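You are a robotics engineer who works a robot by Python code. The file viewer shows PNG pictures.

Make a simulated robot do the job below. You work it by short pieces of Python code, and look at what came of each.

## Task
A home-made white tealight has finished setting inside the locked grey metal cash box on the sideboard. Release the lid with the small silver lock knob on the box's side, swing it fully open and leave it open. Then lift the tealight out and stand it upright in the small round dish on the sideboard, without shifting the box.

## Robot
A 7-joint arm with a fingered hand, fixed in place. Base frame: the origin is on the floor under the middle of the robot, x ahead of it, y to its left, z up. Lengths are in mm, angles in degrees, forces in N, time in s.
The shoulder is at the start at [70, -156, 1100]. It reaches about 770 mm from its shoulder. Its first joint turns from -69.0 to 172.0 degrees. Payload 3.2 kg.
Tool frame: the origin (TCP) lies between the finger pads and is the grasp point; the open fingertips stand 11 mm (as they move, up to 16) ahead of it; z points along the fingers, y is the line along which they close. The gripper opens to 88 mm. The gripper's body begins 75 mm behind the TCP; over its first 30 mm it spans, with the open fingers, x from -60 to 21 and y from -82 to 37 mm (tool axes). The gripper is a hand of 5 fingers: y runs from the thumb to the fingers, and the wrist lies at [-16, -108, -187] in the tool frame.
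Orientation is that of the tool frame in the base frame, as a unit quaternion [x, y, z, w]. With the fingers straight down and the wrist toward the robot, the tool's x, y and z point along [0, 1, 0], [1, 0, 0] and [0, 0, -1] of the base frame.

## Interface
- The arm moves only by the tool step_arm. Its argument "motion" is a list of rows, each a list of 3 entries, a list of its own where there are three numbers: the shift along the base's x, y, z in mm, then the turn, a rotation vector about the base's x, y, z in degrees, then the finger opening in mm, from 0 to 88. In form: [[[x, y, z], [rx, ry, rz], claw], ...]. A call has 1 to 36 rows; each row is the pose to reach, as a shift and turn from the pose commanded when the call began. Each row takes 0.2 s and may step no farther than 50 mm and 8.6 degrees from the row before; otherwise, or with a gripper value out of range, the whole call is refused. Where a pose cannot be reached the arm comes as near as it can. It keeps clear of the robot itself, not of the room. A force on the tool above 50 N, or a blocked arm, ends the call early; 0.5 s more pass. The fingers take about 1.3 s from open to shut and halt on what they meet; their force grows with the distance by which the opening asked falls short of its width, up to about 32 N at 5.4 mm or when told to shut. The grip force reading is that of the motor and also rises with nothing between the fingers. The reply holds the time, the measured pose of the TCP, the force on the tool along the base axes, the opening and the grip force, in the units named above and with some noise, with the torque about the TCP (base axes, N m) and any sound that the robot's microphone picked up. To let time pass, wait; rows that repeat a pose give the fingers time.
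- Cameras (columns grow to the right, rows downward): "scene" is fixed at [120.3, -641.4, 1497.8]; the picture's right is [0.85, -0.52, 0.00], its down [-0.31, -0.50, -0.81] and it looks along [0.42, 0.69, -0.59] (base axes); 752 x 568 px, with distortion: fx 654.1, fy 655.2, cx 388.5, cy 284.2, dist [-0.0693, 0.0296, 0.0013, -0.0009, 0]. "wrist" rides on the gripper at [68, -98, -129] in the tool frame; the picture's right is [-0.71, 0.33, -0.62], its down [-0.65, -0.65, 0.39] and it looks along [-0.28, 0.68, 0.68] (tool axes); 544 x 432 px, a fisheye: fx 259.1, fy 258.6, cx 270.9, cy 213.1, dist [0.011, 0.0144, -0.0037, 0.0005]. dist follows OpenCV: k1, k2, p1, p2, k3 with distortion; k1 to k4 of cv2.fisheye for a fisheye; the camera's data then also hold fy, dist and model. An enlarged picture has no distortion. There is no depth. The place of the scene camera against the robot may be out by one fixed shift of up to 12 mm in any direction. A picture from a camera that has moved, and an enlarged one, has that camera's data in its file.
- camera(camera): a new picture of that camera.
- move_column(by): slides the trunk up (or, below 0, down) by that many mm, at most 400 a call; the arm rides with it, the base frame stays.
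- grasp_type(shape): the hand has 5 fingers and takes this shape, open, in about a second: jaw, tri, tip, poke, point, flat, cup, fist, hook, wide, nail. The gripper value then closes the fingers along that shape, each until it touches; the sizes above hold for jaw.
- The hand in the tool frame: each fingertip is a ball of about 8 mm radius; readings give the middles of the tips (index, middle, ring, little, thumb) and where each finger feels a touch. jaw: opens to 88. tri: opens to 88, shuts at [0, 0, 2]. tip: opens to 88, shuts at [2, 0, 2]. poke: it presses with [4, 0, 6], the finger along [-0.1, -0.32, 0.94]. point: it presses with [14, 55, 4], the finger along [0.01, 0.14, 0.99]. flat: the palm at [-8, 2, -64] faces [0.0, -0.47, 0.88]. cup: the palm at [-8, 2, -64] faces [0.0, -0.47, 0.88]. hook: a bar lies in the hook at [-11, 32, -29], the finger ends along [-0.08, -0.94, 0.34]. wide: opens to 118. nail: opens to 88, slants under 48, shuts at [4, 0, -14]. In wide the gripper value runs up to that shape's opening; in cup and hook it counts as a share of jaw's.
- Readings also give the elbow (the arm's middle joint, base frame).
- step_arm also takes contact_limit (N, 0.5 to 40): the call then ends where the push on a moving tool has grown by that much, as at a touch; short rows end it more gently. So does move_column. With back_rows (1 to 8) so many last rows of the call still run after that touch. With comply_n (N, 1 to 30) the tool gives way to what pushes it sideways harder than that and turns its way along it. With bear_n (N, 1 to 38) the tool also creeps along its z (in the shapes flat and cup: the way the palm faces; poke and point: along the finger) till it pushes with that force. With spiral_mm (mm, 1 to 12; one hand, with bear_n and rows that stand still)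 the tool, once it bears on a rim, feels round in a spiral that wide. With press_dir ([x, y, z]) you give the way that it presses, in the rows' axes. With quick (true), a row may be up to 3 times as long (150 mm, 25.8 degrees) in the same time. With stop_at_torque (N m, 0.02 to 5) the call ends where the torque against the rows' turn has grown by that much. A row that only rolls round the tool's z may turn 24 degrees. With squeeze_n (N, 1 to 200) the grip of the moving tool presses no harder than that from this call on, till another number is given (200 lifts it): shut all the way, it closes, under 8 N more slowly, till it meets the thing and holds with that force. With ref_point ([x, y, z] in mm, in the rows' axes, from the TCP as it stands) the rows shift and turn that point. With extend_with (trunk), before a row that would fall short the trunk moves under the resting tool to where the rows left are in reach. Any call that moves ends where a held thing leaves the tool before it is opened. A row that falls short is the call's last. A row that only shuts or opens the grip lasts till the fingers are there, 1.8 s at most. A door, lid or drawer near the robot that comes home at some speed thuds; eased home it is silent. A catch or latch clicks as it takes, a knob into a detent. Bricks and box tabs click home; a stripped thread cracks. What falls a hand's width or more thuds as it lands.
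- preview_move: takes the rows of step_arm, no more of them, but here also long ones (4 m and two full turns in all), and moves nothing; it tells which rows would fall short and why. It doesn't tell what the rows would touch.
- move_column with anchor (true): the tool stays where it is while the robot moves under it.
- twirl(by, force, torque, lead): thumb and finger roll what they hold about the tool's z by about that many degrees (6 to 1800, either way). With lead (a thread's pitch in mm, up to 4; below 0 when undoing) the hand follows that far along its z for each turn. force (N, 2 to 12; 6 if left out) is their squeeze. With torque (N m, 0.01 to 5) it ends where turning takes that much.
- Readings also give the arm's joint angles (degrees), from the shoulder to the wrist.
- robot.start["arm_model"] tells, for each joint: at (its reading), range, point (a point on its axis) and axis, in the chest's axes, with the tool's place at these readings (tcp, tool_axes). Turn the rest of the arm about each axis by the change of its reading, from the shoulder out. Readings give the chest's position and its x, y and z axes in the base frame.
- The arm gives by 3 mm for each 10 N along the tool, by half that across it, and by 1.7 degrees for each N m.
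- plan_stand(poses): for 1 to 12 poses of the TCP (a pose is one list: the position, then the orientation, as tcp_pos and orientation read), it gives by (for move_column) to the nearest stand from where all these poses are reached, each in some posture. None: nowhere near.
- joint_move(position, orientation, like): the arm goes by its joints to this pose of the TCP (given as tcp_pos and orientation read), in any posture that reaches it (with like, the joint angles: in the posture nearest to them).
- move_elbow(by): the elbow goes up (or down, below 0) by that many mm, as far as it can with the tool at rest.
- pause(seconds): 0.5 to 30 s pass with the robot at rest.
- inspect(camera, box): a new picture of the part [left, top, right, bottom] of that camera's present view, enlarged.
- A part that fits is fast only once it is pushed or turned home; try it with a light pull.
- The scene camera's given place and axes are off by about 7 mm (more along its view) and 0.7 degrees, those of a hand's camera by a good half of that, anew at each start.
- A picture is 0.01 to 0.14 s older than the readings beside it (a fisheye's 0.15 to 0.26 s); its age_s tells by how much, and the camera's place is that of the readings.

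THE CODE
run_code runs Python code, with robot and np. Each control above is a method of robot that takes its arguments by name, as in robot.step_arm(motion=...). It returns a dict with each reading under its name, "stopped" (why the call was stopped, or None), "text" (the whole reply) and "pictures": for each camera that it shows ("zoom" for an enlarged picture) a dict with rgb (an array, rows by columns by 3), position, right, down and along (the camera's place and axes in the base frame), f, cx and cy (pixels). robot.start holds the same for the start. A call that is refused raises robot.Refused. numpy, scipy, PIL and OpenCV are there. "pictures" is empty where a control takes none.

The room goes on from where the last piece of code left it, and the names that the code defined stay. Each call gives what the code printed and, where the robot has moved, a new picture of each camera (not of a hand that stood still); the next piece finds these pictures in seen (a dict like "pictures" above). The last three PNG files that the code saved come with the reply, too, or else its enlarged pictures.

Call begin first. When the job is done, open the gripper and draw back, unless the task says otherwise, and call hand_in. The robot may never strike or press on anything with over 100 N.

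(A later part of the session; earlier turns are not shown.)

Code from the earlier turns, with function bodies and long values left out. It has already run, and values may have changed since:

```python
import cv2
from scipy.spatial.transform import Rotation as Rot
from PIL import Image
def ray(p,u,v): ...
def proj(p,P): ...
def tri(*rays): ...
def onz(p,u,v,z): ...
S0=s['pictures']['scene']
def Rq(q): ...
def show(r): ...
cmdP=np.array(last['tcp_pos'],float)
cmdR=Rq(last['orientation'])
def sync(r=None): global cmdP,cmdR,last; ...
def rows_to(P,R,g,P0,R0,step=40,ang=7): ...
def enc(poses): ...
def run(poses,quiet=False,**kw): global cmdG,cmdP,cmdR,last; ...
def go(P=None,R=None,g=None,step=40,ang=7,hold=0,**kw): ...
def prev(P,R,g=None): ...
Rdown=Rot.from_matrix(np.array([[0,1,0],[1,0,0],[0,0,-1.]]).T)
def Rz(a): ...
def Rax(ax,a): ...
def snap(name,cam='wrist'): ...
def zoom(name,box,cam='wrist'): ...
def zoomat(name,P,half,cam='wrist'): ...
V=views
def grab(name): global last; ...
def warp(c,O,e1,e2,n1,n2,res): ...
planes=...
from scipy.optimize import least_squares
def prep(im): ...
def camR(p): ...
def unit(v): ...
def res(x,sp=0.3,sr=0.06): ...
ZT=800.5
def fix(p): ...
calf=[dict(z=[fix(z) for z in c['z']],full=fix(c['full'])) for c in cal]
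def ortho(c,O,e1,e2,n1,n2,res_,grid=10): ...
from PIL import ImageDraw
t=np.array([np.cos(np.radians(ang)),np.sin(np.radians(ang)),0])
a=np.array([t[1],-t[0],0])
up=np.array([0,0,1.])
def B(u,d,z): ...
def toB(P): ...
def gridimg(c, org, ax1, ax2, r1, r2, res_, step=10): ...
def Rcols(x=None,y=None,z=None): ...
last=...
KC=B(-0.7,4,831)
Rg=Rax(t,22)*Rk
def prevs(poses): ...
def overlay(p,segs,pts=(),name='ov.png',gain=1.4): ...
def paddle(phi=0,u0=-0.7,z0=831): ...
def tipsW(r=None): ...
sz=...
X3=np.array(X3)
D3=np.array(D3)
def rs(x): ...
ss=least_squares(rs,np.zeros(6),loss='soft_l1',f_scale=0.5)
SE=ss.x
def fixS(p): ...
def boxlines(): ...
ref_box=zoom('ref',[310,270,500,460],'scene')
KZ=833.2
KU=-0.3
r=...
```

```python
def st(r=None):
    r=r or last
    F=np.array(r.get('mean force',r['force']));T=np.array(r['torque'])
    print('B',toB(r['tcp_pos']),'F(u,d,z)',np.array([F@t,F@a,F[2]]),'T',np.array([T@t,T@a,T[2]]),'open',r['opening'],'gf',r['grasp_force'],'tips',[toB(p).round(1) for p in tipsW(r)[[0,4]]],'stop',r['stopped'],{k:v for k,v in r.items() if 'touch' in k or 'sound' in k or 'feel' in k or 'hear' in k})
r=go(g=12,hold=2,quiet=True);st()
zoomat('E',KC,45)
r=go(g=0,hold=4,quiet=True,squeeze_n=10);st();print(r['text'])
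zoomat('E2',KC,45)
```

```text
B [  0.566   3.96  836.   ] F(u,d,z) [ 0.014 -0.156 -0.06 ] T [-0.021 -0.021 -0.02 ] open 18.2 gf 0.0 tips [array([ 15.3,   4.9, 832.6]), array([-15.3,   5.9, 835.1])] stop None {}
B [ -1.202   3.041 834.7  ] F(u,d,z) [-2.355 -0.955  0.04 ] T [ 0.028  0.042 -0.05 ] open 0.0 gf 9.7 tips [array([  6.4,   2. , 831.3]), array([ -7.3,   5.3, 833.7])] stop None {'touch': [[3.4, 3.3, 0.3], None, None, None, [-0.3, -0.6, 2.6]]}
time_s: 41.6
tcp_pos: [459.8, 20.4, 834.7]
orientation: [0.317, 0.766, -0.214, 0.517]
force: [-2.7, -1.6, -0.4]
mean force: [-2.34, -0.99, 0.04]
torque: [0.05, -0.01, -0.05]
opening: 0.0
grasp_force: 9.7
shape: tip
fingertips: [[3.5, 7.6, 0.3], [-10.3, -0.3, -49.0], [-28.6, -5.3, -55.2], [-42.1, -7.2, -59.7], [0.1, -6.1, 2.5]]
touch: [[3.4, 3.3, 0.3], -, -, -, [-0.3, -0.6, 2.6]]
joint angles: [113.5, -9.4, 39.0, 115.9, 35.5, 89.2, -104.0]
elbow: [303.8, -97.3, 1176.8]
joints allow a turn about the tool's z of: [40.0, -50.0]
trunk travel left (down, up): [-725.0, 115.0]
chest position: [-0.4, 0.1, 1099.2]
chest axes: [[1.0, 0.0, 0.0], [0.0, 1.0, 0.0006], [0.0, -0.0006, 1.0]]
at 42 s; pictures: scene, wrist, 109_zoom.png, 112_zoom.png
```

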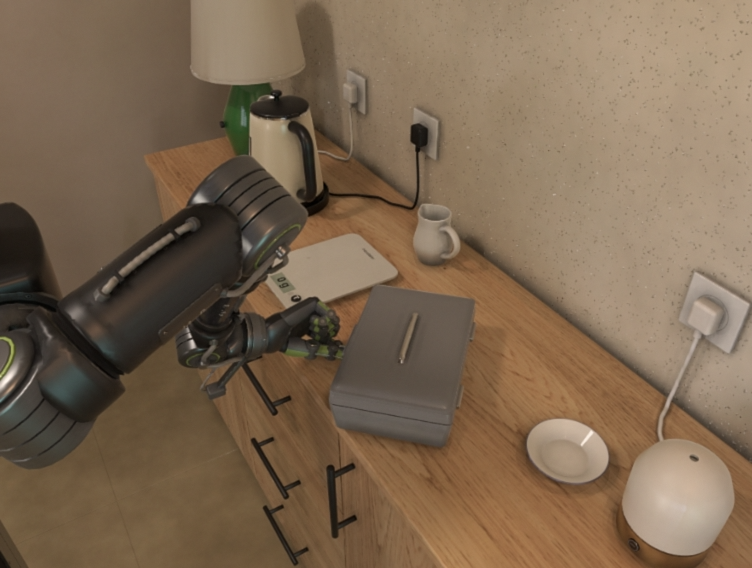

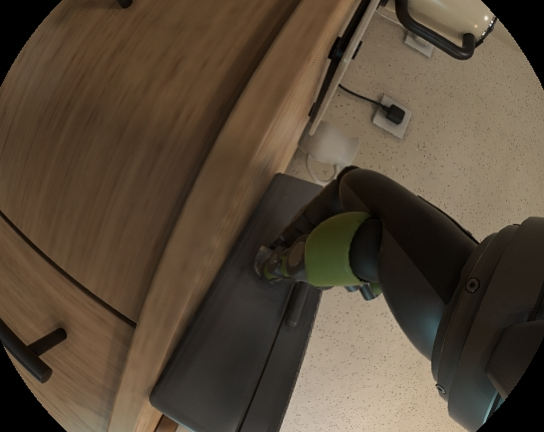

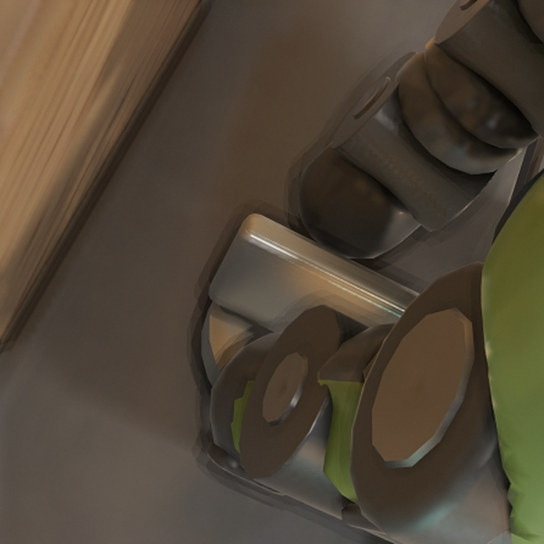

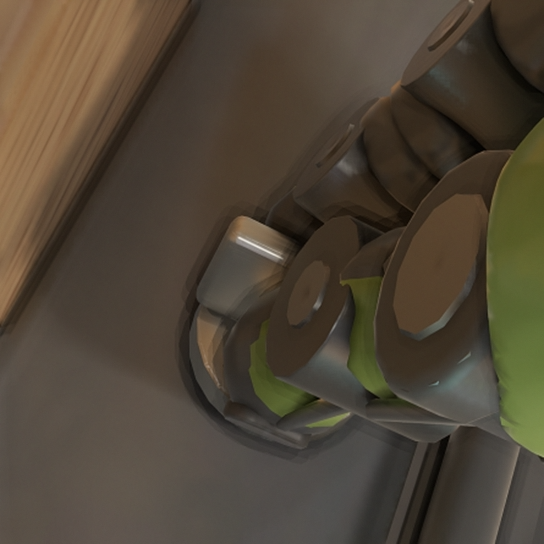

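```python
r=go(cmdP-1.0*t+0.5*a,hold=3,quiet=True);st()
piv=np.array([0,0,0.]);phi=0
AX=B(-0.5,0,KZ)
def turn(dphi,hold=3,**kw):
    global phi
    R=Rax(a,dphi);P=AX+R.apply(cmdP-AX)
    r=go(P,R*cmdR,ang=3,hold=hold,quiet=True,**kw);phi+=dphi
    print('phi',phi,end=' ');st();return r
ims=[zoomat('k',KC,45)['rgb']]
for k in range(3):
    turn(4);ims.append(zoomat('k',KC,45)['rgb'])
Image.fromarray(np.clip(np.vstack([np.hstack(ims[:2]),np.hstack(ims[2:])])*1.5,0,255).astype(np.uint8)).save('k.png')
```

```text
B [ -1.273   3.111 834.8  ] F(u,d,z) [-3.521 -1.471  0.   ] T [-0.007  0.049 -0.06 ] open 0.0 gf 10.0 tips [array([  6.7,   2.2, 831.4]), array([ -7.4,   5.4, 833.8])] stop None {'touch': [[2.9, 2.7, 0.6], None, None, None, [-0.2, -1.1, 2.8]]}
phi 4 B [ -1.768   3.041 834.7  ] F(u,d,z) [-2.468 -1.096 -0.22 ] T [-0.    -0.014 -0.06 ] open 0.0 gf 10.1 tips [array([  6.9,   3. , 832.9]), array([ -7.8,   5.3, 833.2])] stop None {'touch': [[2.2, 3.7, -0.1], None, None, None, [-0.4, -1.1, 3.0]]}
phi 8 B [ -1.838   3.111 834.7  ] F(u,d,z) [-2.857 -1.16   0.12 ] T [ 0.007  0.021 -0.07 ] open 0.0 gf 9.7 tips [array([  6.9,   2.7, 833. ]), array([ -7.7,   5.4, 832.8])] stop None {'touch': [[2.2, 4.8, -0.2], None, None, None, [0.8, -0.5, 3.1]]}
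phi 12 B [ -3.182   3.323 834.4  ] F(u,d,z) [-1.973 -1.817 -0.15 ] T [ 0.007 -0.035 -0.08 ] open 0.0 gf 9.9 tips [array([  6.1,   3.5, 833.2]), array([ -8.9,   5.6, 832.1])] stop None {'touch': [[2.9, 4.2, -0.2], None, None, None, [0.8, 0.7, 3.5]]}
at 46 s; pictures: scene, wrist, k.png
```

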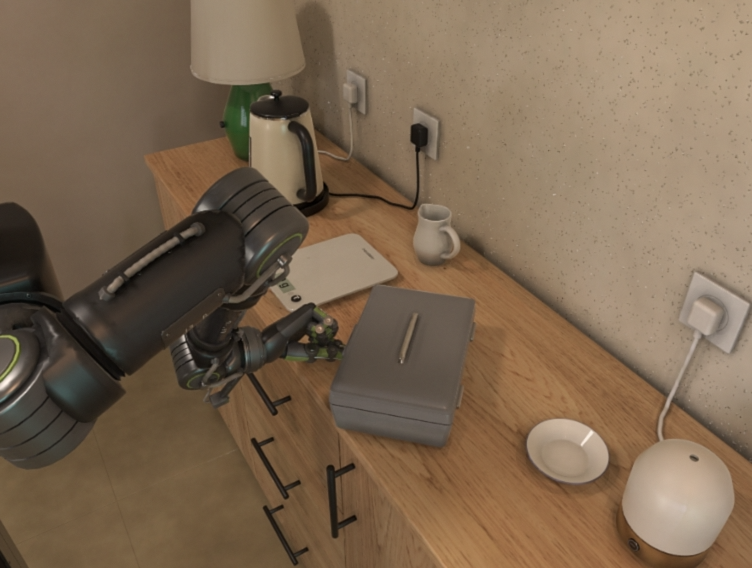

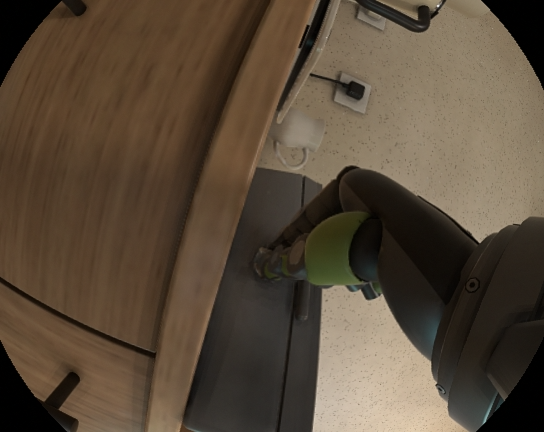

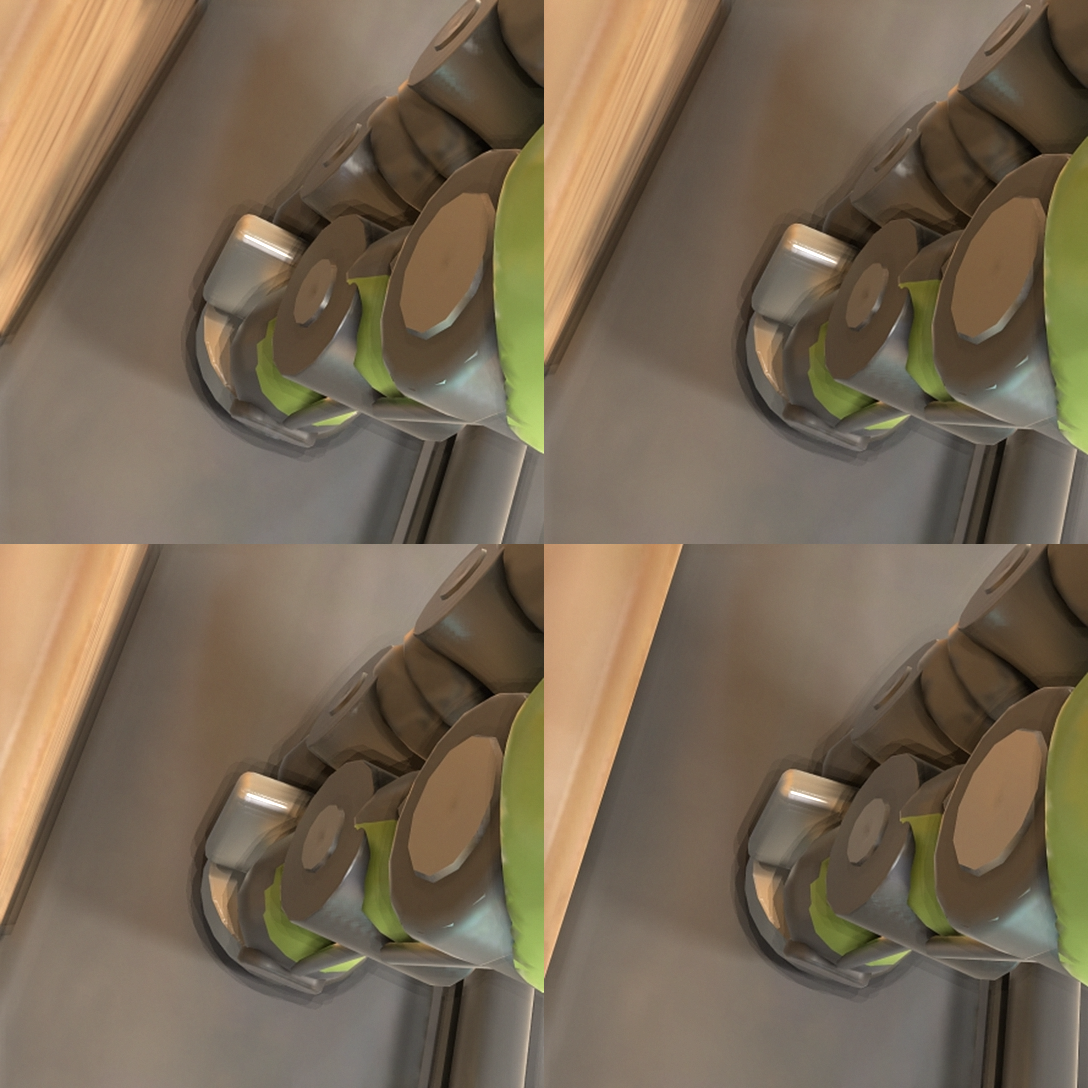

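```python
def kview():
    p=fix(zoomat('k',KC,50))
    g=gridimg(dict(z=[p]),B(0,-1,0),t,up,(28,-28),(862,806),0.11,10)
    q=zoom('ks',[315,320,385,390],'scene')['rgb']
    q=cv2.resize(q[:,90:660],(g.shape[1],g.shape[0]))
    return np.vstack([g,np.clip(q*1.35,0,255).astype(np.uint8)])
ims=[kview()]
r=go(hold=3,quiet=True,squeeze_n=16);st()
turn(6);ims.append(kview())
turn(6);ims.append(kview())
Image.fromarray(np.hstack(ims)).save('k.png')
```

```text
B [ -2.97    6.223 833.   ] F(u,d,z) [-2.432 -1.301 -0.05 ] T [ 0.007 -0.007 -0.03 ] open 2.1 gf 16.2 tips [array([  7.4,   6.1, 832.5]), array([ -6.8,   7.4, 831.6])] stop None {'touch': [[1.6, 4.8, 0.2], None, None, None, [-0.1, 1.3, 1.7]]}
phi 18 B [ -1.131   5.091 833.3  ] F(u,d,z) [-1.082 -0.148 -0.09 ] T [ 0.021 -0.078 -0.06 ] open 1.3 gf 15.8 tips [array([ 10.3,   3.5, 832.8]), array([ -4.8,   6.3, 831.5])] stop None {'touch': [[3.3, 4.7, -0.4], None, None, None, [1.1, 0.7, 2.4]]}
phi 24 B [ -1.273   5.091 833.1  ] F(u,d,z) [-1.308  1.322  0.23 ] T [ 0.007 -0.106 -0.06 ] open 1.9 gf 15.3 tips [array([ 10.1,   3.5, 833.7]), array([ -4.7,   6.2, 831. ])] stop None {'touch': [[2.4, 6.2, 0.2], None, None, None, [2.2, 0.9, 2.2]]}
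at 50 s; pictures: scene, wrist, k.png
```

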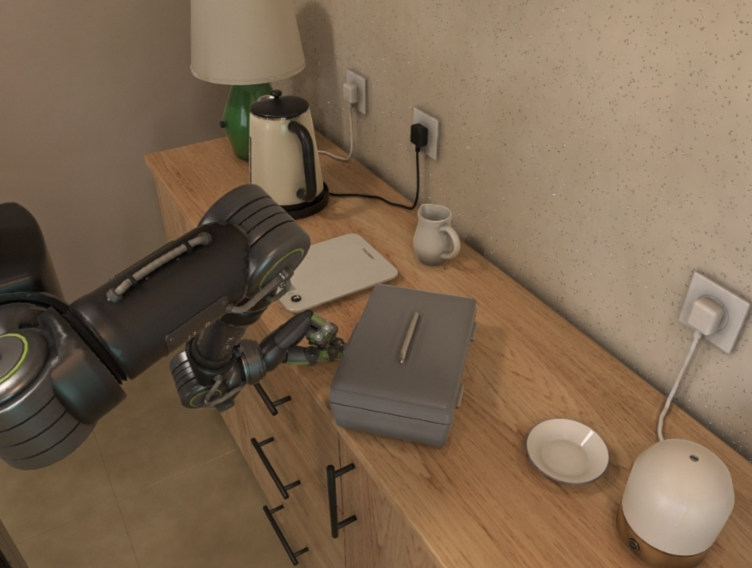

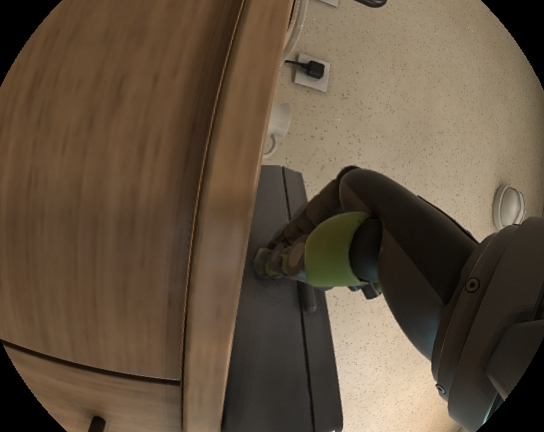

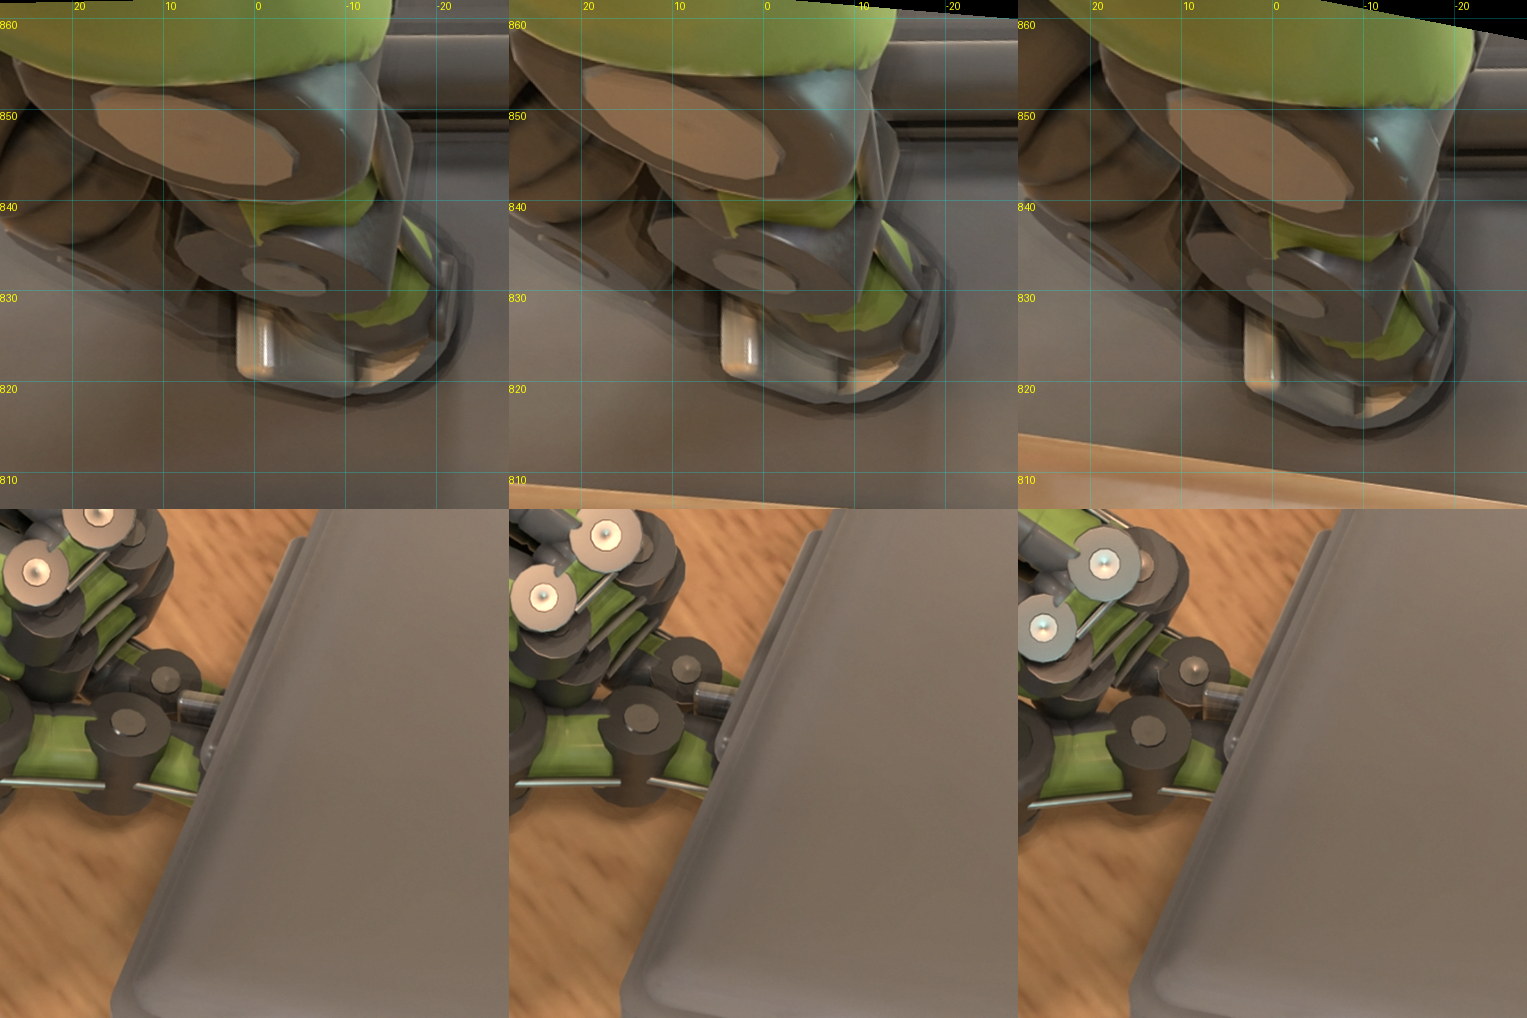

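```python
r=go(g=28,hold=3,quiet=True);st()
def boxshift(pts=None,refp=None):
    refp=refp or ref_box
    p=zoom('now',[310,270,500,460],'scene')
    g0=cv2.cvtColor(refp['rgb'],cv2.COLOR_RGB2GRAY).astype(np.float32);g1=cv2.cvtColor(p['rgb'],cv2.COLOR_RGB2GRAY).astype(np.float32)
    out=[]
    for (u,v,z) in pts or [(405,133,886),(365,270,886),(578,185,858),(538,380,858),(508,458,856),(160,398,856),(290,50,880),(485,520,803),(182,465,803)]:
        h=12;S=30
        cc=cv2.matchTemplate(g1[v-h-S:v+h+S+1,u-h-S:u+h+S+1],g0[v-h:v+h+1,u-h:u+h+1],cv2.TM_CCOEFF_NORMED)
        _,mx,_,(bx,by)=cv2.minMaxLoc(cc)
        P0=toB(onz(fixS(refp),u,v,z));P1=toB(onz(fixS(p),u+bx-S,v+by-S,z))
        print(P0.round(1),(P1-P0)[:2].round(1),round(mx,2));out.append((P0,P1,mx))
    return out
boxshift();
Image.fromarray(kview()).save('k.png')
```

```text
B [ -1.838   4.808 835.4  ] F(u,d,z) [-0.106  0.134 -0.9  ] T [ 0.021  0.007 -0.01 ] open 29.9 gf 0.1 tips [array([ 20.3,   6.6, 842.1]), array([-22.9,   6.6, 825.5])] stop None {}
[ 48.5 103.  886. ] [1.1 1.3] 0.98
[-54.1 104.8 886. ] [2.1 0. ] 0.95
[ 62.5 190.6 858. ] [-1.2  1.7] 0.98
[-76.8 190.2 858. ] [-0.7 -0.4] 0.98
[-123.9  184.   856. ] [ 0.9 -1. ] 0.98
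[-125.7   27.2  856. ] [ 3.  -0.5] 0.87
[110.6  28.  880. ] [2.4 2.2] 0.95
[-115.3  175.5  803. ] [ 1.  -0.6] 0.99
[-116.4   32.7  803. ] [ 2.9 -0.9] 0.95
at 53 s; pictures: scene, wrist, k.png
```

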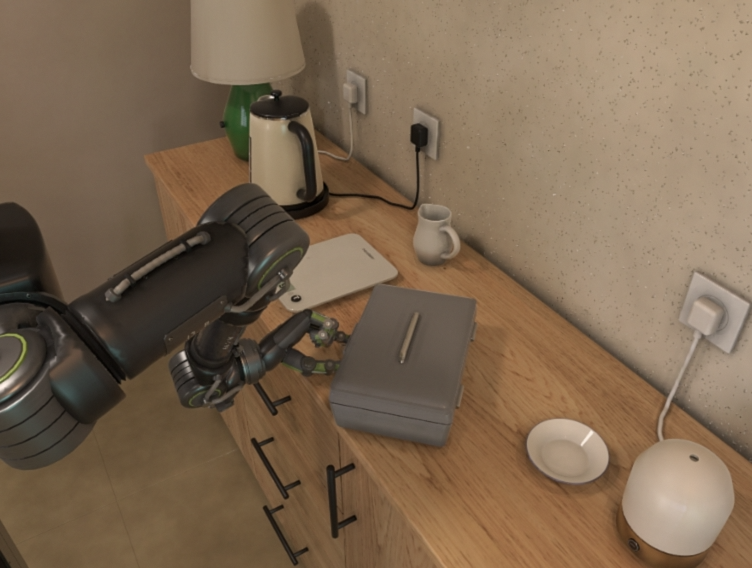

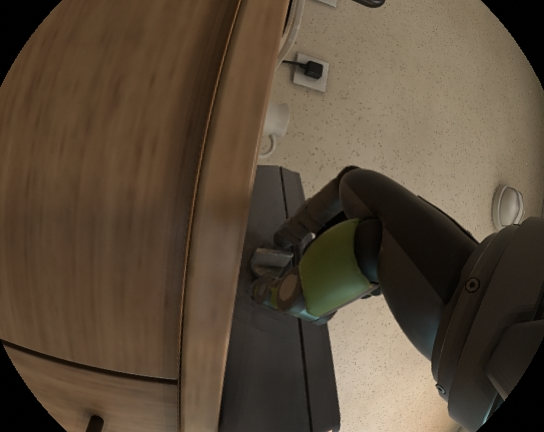

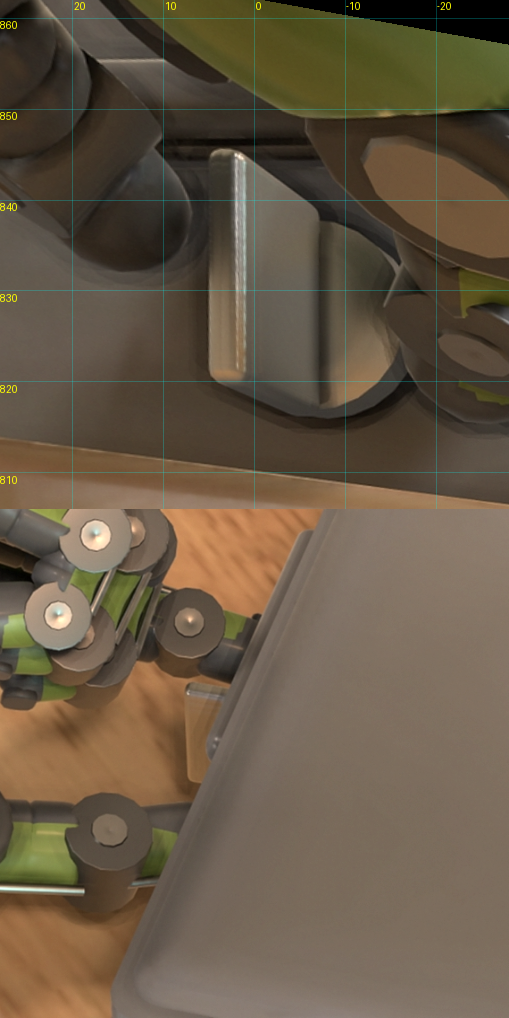

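```python
KU=2.7;KD=0.4
AX=B(KU,0,KZ)
def kpose(ph,d=4.5,yoff=-3.0,xoff=2.3):
    R=Rax(a,ph)
    return AX+R.apply(yoff*t+xoff*up)+d*a,R*Rg
for ph in(16,8,0,-8):
    P,R=kpose(ph,d=3.5);r=go(P,R,g=30,ang=4,quiet=True,contact_limit=3)
    if r['stopped']: break
st()
phi=-8
P,R=kpose(phi);r=go(P,R,g=12,hold=2,quiet=True);st()
r=go(g=0,hold=4,quiet=True,squeeze_n=10);st()
Image.fromarray(kview()).save('k.png')
```

```text
B [  0.354   2.333 837.   ] F(u,d,z) [ 0.212 -0.636  0.8  ] T [ 0.042 -0.     0.02 ] open 30.2 gf 0.1 tips [array([ 22.7,   4. , 831. ]), array([-23.6,   4.6, 839.6])] stop None {}
B [ -0.071   3.182 835.9  ] F(u,d,z) [-0.014 -0.127 -0.01 ] T [ 0.014 -0.028 -0.02 ] open 11.2 gf 0.0 tips [array([ 13.4,   3.3, 829.7]), array([-14.8,   5. , 837.2])] stop None {}
B [ -0.354   2.758 836.2  ] F(u,d,z) [-0.622 -0.467  0.14 ] T [-0.028  0.014 -0.02 ] open 0.2 gf 4.4 tips [array([  9.6,   2.2, 830.5]), array([ -7.4,   4.7, 836.4])] stop None {'touch': [[3.6, 4.4, 0.2], None, None, None, [-1.1, -0.9, 3.3]]}
at 60 s; pictures: scene, wrist, k.png
```

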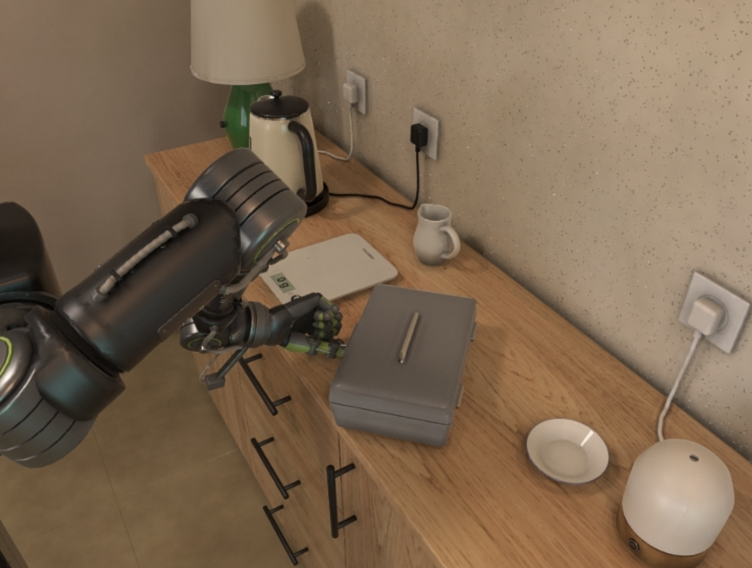

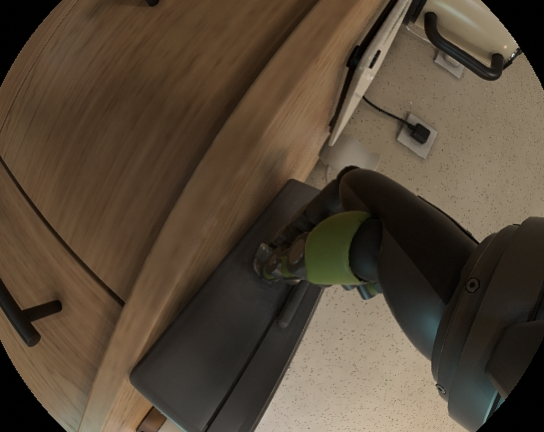

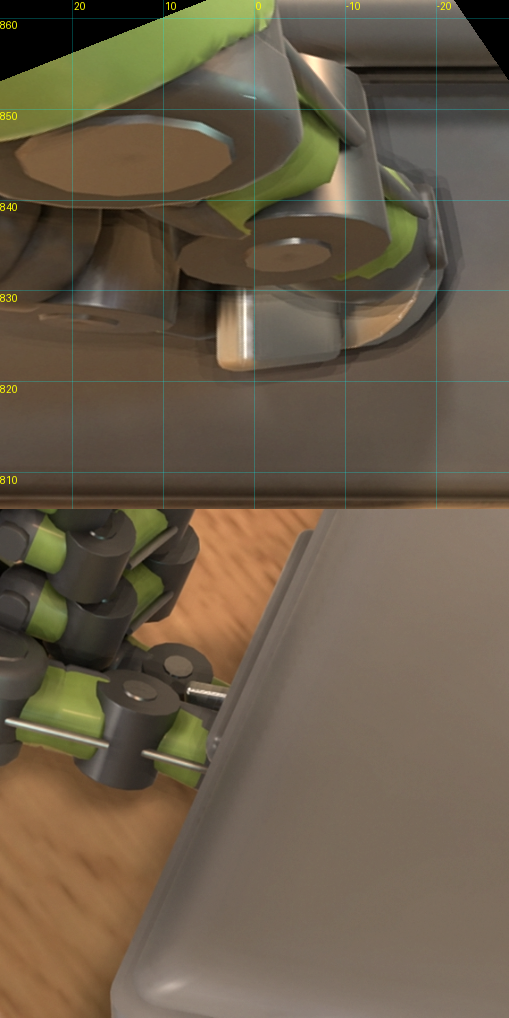

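```python
r=go(cmdP+1.5*a,hold=4,quiet=True);st()
r=go(hold=4,quiet=True,squeeze_n=14);st()
ims=[kview()]
turn(-6);ims.append(kview())
turn(-6);ims.append(kview())
Image.fromarray(np.hstack(ims)).save('k.png')
```

```text
B [ -1.414   4.667 835.5  ] F(u,d,z) [-1.379 -2.51   0.27 ] T [ 0.014 -0.014 -0.04 ] open 0.2 gf 10.6 tips [array([  8.5,   4.1, 829.9]), array([ -6. ,   6.3, 835.3])] stop None {'touch': [[3.7, 5.2, 0.5], None, None, None, [-1.0, -0.3, 2.2]]}
B [ -1.697   5.091 835.2  ] F(u,d,z) [-1.619 -2.256  0.12 ] T [-0.014  0.042 -0.05 ] open 3.3 gf 13.8 tips [array([  8.1,   5.3, 831.3]), array([ -6.3,   6.7, 835. ])] stop None {'touch': [[3.8, 4.6, 0.6], None, None, None, [-1.0, 0.3, 2.1]]}
phi -14 B [ -0.424   5.374 835.1  ] F(u,d,z) [-1.16  -1.513 -0.17 ] T [-0.028  0.014  0.03 ] open 0.0 gf 6.8 tips [array([  8.9,   5.6, 830.3]), array([ -5.9,   7. , 835.7])] stop None {'touch': [[3.0, 4.5, 0.8], None, None, None, [-0.3, 0.8, 2.8]]}
phi -20 B [ -0.778   5.728 835.5  ] F(u,d,z) [ 0.085 -1.428  1.22 ] T [ 0.    0.   -0.01] open 2.6 gf 7.9 tips [array([  7.4,   4.4, 828.5]), array([ -6.1,   8.7, 836.6])] stop None {'touch': [[3.4, 5.2, 1.0], None, None, None, [-0.8, 0.3, 2.4]]}
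at 65 s; pictures: scene, wrist, k.png
```

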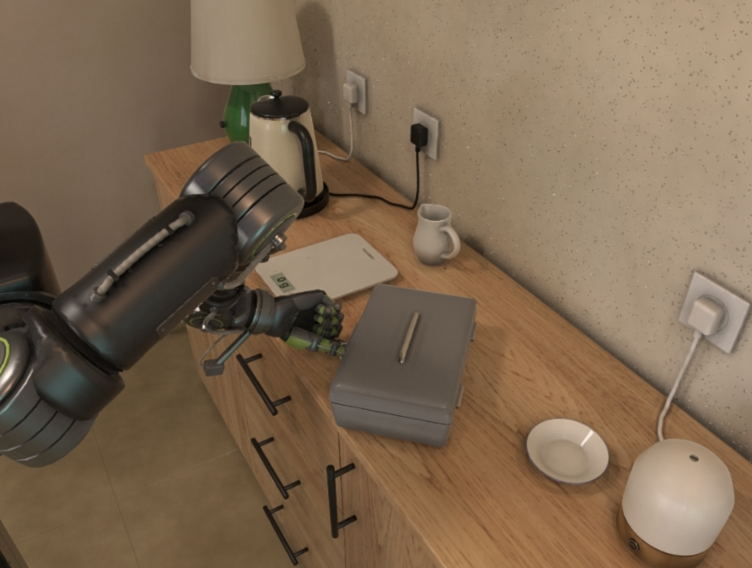

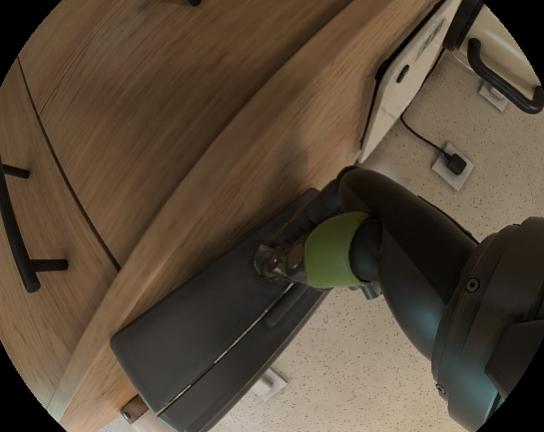

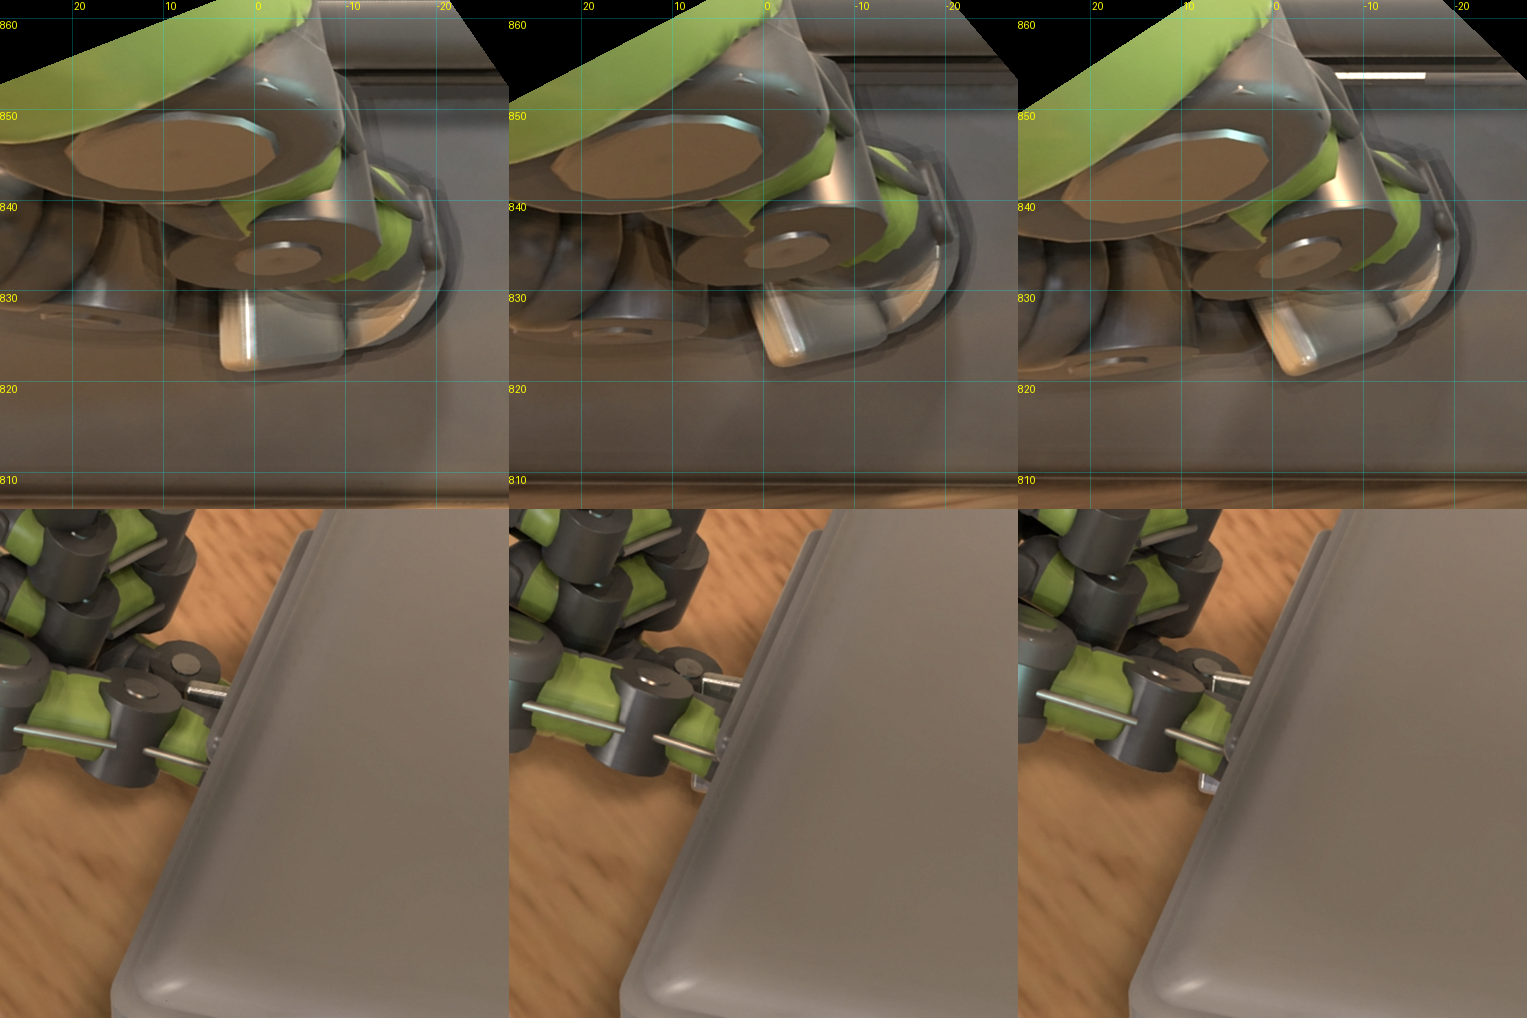

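```python
ims=[]
r=go(cmdP-0.7*a,hold=2,quiet=True)
for k in range(4):
    r=turn(-7)
    if k>0: ims.append(kview())
    if r['stopped'] or np.linalg.norm(r['mean force'])>3.5: break
print(r['text'])
Image.fromarray(np.hstack(ims)).save('k.png')
zoom('h',[250,270,390,400],'scene');
```

```text
phi -27 B [  1.344   4.738 836.8  ] F(u,d,z) [-0.523 -0.863  1.45 ] T [-0.049  0.035 -0.04 ] open 0.0 gf 7.6 tips [array([  7.9,   4.5, 828.7]), array([ -4.6,   6.2, 838. ])] stop None {'touch': [[4.0, 4.2, 1.1], None, None, None, [0.0, -0.2, 3.2]]}
phi -34 B [  1.131   4.667 837.1  ] F(u,d,z) [ 0.615 -1.124  0.84 ] T [-0.014  0.028  0.04 ] open 0.6 gf 6.4 tips [array([  7.9,   4.9, 829.4]), array([ -3.4,   7.1, 839.3])] stop None {'touch': [[3.1, 5.7, 0.9], None, None, None, [0.0, 1.3, 3.5]]}
phi -41 B [  0.495   5.02  837.3  ] F(u,d,z) [-0.24  -1.245  1.3  ] T [ 0.     0.028 -0.04 ] open 0.2 gf 6.0 tips [array([  6.3,   5.3, 828.8]), array([ -4.5,   7.1, 841. ])] stop None {'touch': [[4.0, 4.8, 0.8], None, None, None, [0.5, 0.1, 3.8]]}
phi -48 B [  0.919   5.162 837.6  ] F(u,d,z) [-0.205 -0.969  0.14 ] T [ 0.007  0.007 -0.03 ] open 0.5 gf 5.8 tips [array([  5.6,   5.4, 828.5]), array([ -3.6,   7.2, 841.9])] stop None {'touch': [[4.2, 5.6, 1.0], None, None, None, [1.0, -0.1, 2.7]]}
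time_s: 72.5
tcp_pos: [462.8, 20.4, 837.6]
orientation: [0.08, 0.788, -0.507, 0.34]
force: [-0.4, 0.0, 0.2]
mean force: [-0.83, 0.54, 0.14]
torque: [0.01, 0.0, -0.03]
opening: 0.5
grasp_force: 5.8
shape: tip
fingertips: [[2.3, 9.9, 1.2], [-10.1, 0.1, -49.9], [-28.2, -1.7, -55.6], [-42.3, -4.7, -59.7], [-0.3, -6.2, 2.1]]
touch: [[4.2, 5.6, 1.0], -, -, -, [1.0, -0.1, 2.7]]
joint angles: [114.1, -11.3, 47.6, 95.5, 74.2, 77.2, -165.5]
elbow: [295.2, -87.0, 1181.9]
joints allow a turn about the tool's z of: [50.0, 0.0]
trunk travel left (down, up): [-725.0, 115.0]
chest position: [0.9, -0.3, 1100.0]
chest axes: [[1.0, 0.0, -0.0006], [0.0, 1.0, 0.0], [0.0006, 0.0, 1.0]]
at 73 s; pictures: scene, wrist, k.png
```

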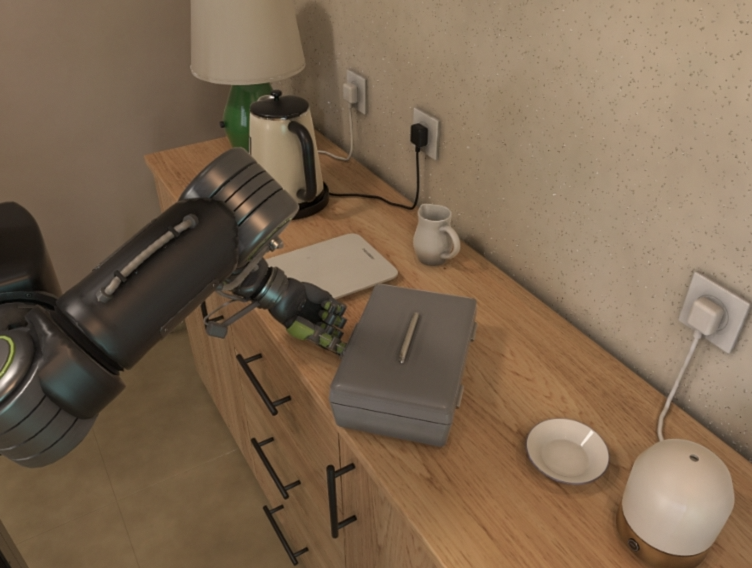

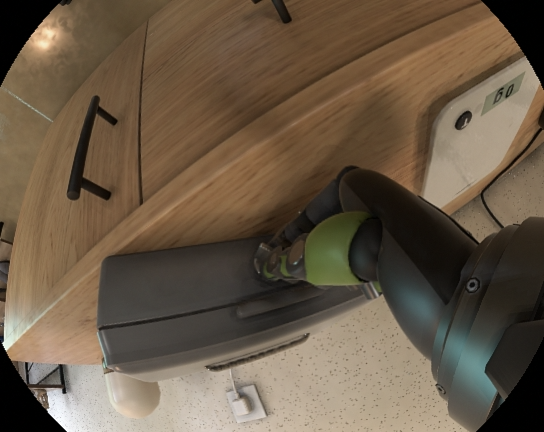

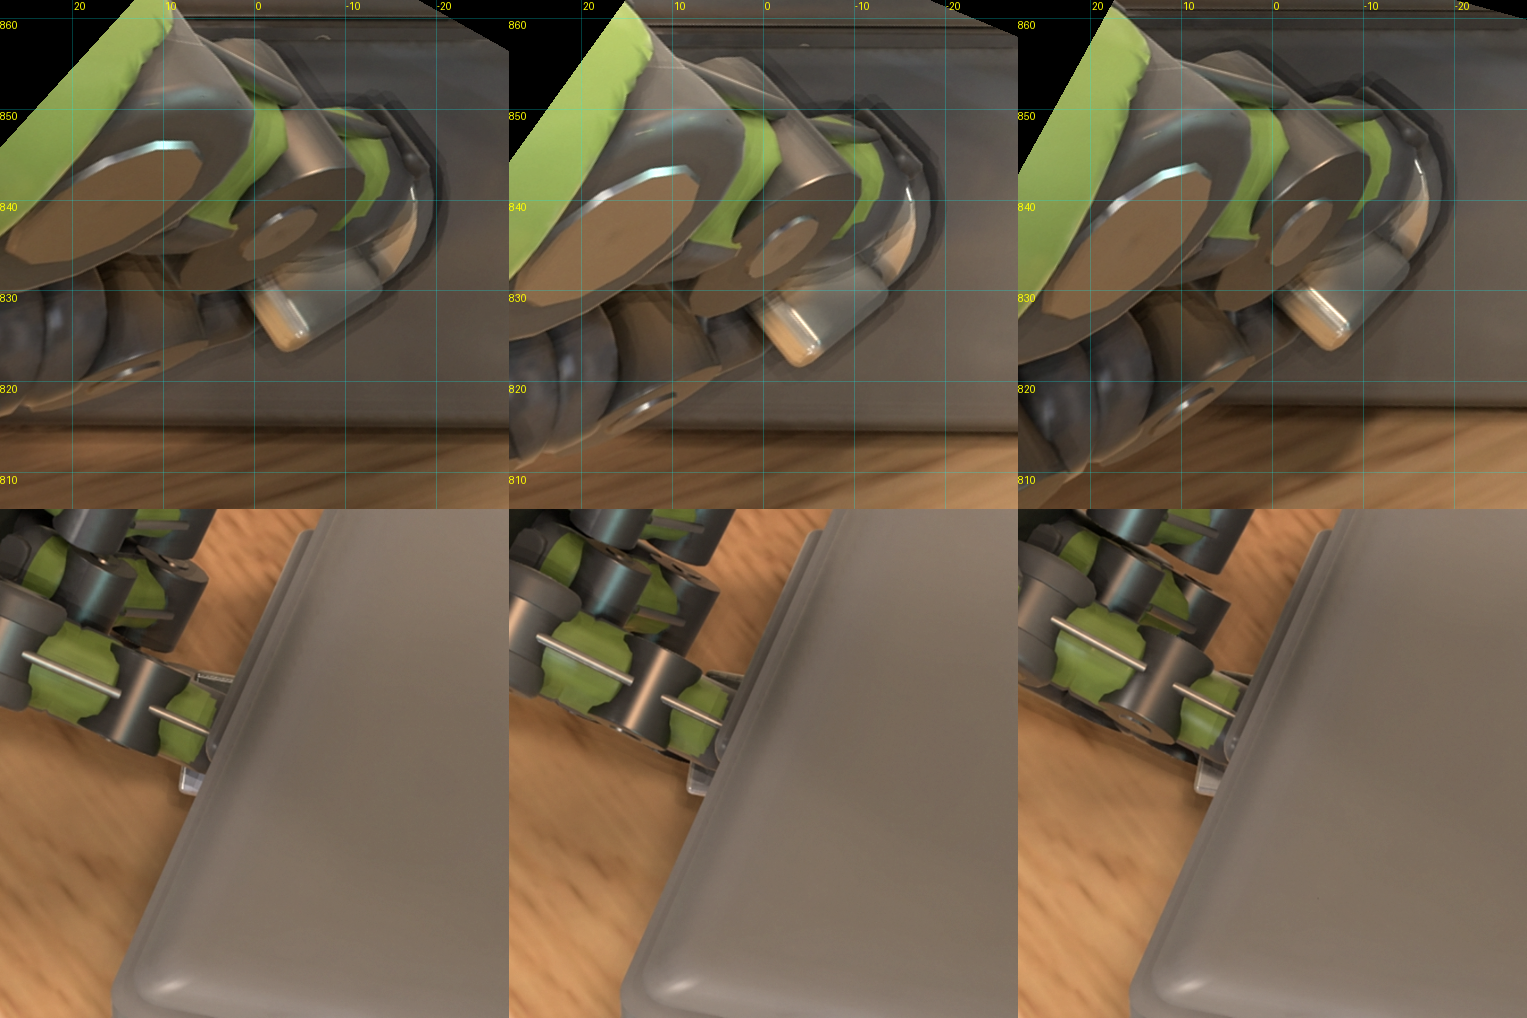

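```python
r=go(g=22,hold=3,quiet=True);st()
r=go(cmdP-22*a,step=8,hold=1,quiet=True,contact_limit=3);st()
R15=Rax(a,-15)*Rg
r=go(B(KU+22,-22,KZ+12),R15,g=34,hold=3,quiet=True,contact_limit=4);st()
Image.fromarray(kview()).save('k.png')
boxshift();
```

```text
B [  0.778   4.879 837.5  ] F(u,d,z) [ 0.29  -1.266 -0.86 ] T [-0.007  0.049 -0.03 ] open 18.1 gf 0.0 tips [array([  8.9,   6. , 823.6]), array([-13.4,   6.5, 851. ])] stop None {'touch': [None, None, None, None, [-5.2, -23.8, 7.2]]}
B [  1.202 -17.748 836.4  ] F(u,d,z) [ 0.354 -0.212  0.8  ] T [-0.    -0.028 -0.01 ] open 19.8 gf 0.0 tips [array([  9.9, -17.2, 821.5]), array([-12.6, -16. , 850.5])] stop None {}
B [ 24.537 -21.85  845.8  ] F(u,d,z) [-0.134  0.007  0.28 ] T [ 0.049 -0.035  0.01 ] open 28.8 gf 0.0 tips [array([ 43.9, -21.4, 837.9]), array([  0.2, -19.9, 852. ])] stop None {}
[ 48.5 103.  886. ] [2.  1.6] 0.98
[-54.1 104.8 886. ] [2.1 0. ] 0.93
[ 62.5 190.6 858. ] [-1.2  1.7] 0.98
[-76.8 190.2 858. ] [10.9 -0.2] 0.98
[-123.9  184.   856. ] [ 0.9 -1. ] 0.98
[-125.7   27.2  856. ] [ 3.  -0.5] 0.9
[110.6  28.  880. ] [3.5 3. ] 0.95
[-115.3  175.5  803. ] [ 1.  -0.6] 0.99
[-116.4   32.7  803. ] [ 2.9 -0.9] 0.96
at 78 s; pictures: scene, wrist, k.png
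```

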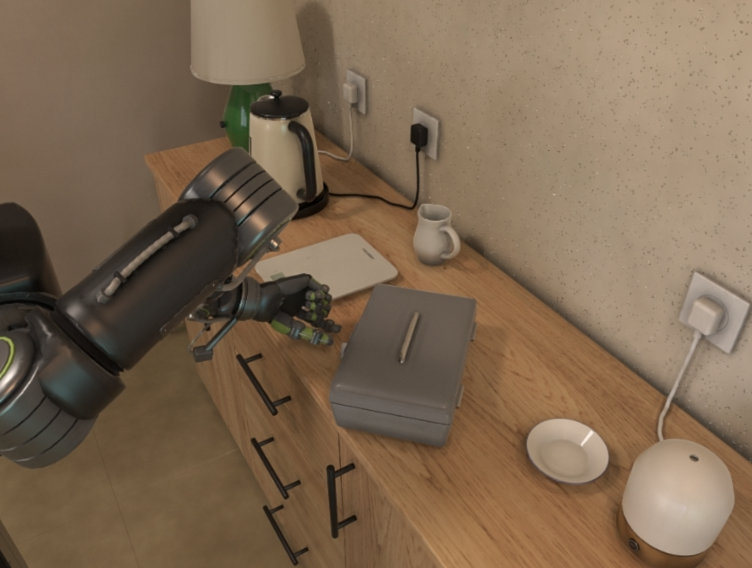

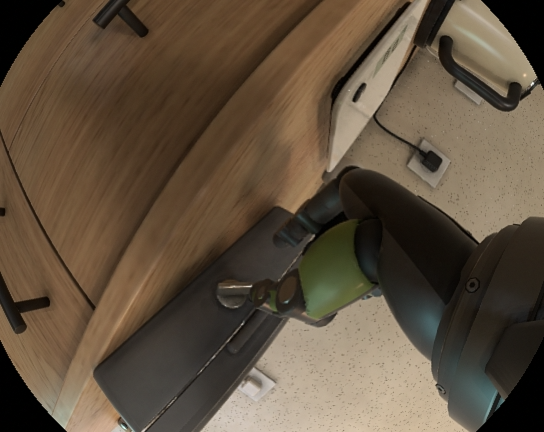

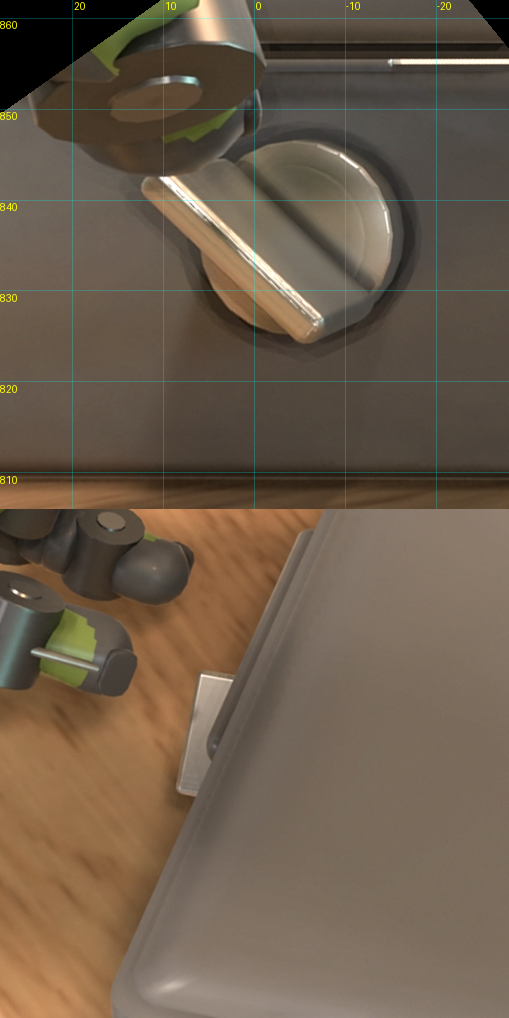

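```python
KU=2.5;KZ=833.8
thumb_t=np.array(last['fingertips'][4])
def thumb_to(u,d,z,**kw):
    P=B(KU+u,d,KZ+z)-R15.apply(thumb_t)
    r=go(P,R15,quiet=True,**kw);st();return r
r=thumb_to(-2,2.5,17,step=6,hold=2,contact_limit=3)
ims=[]
if not r['stopped']:
    for th in(50,62,74):
        s_,n_=9,9;c,sn=np.cos(np.radians(th)),np.sin(np.radians(th))
        r=thumb_to(s_*sn-n_*c,3.5,s_*c+n_*sn,step=2,hold=3,contact_limit=5)
        ims.append(kview())
        if r['stopped']: break
    Image.fromarray(np.hstack(ims)).save('k.png')
```

```text
B [ 24.183  -0.424 845.5  ] F(u,d,z) [ 0.092  0.219 -0.22 ] T [ 0.014 -0.014 -0.02 ] open 28.8 gf 0.0 tips [array([ 43.6,   0. , 837.6]), array([ -0.1,   1.5, 851.8])] stop None {}
B [ 28.001   1.98  840.8  ] F(u,d,z) [-0.255 -0.113  0.36 ] T [ 0.014 -0.014 -0.01 ] open 26.6 gf 0.1 tips [array([ 47.4,   2.4, 832.9]), array([  2.4,   4.9, 846.2])] stop None {'touch': [None, None, None, None, [3.8, -19.7, 4.9]]}
B [ 30.052   0.778 840.1  ] F(u,d,z) [-1.909  0.255  0.85 ] T [-0.007  0.007  0.   ] open 27.5 gf 0.0 tips [array([ 49.4,   1.2, 832.1]), array([  4.3,   3.8, 846.4])] stop None {'touch': [None, None, None, None, [3.1, -20.2, 4.0]]}
B [ 33.022   1.909 838.   ] F(u,d,z) [-1.068  0.389  1.59 ] T [-0.035 -0.021  0.01 ] open 30.5 gf 0.1 tips [array([ 53.8,   3.7, 829.4]), array([  8.2,   3.6, 843.7])] stop None {'touch': [None, None, None, None, [6.2, -20.5, 4.6]]}
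at 84 s; pictures: scene, wrist, k.png
```

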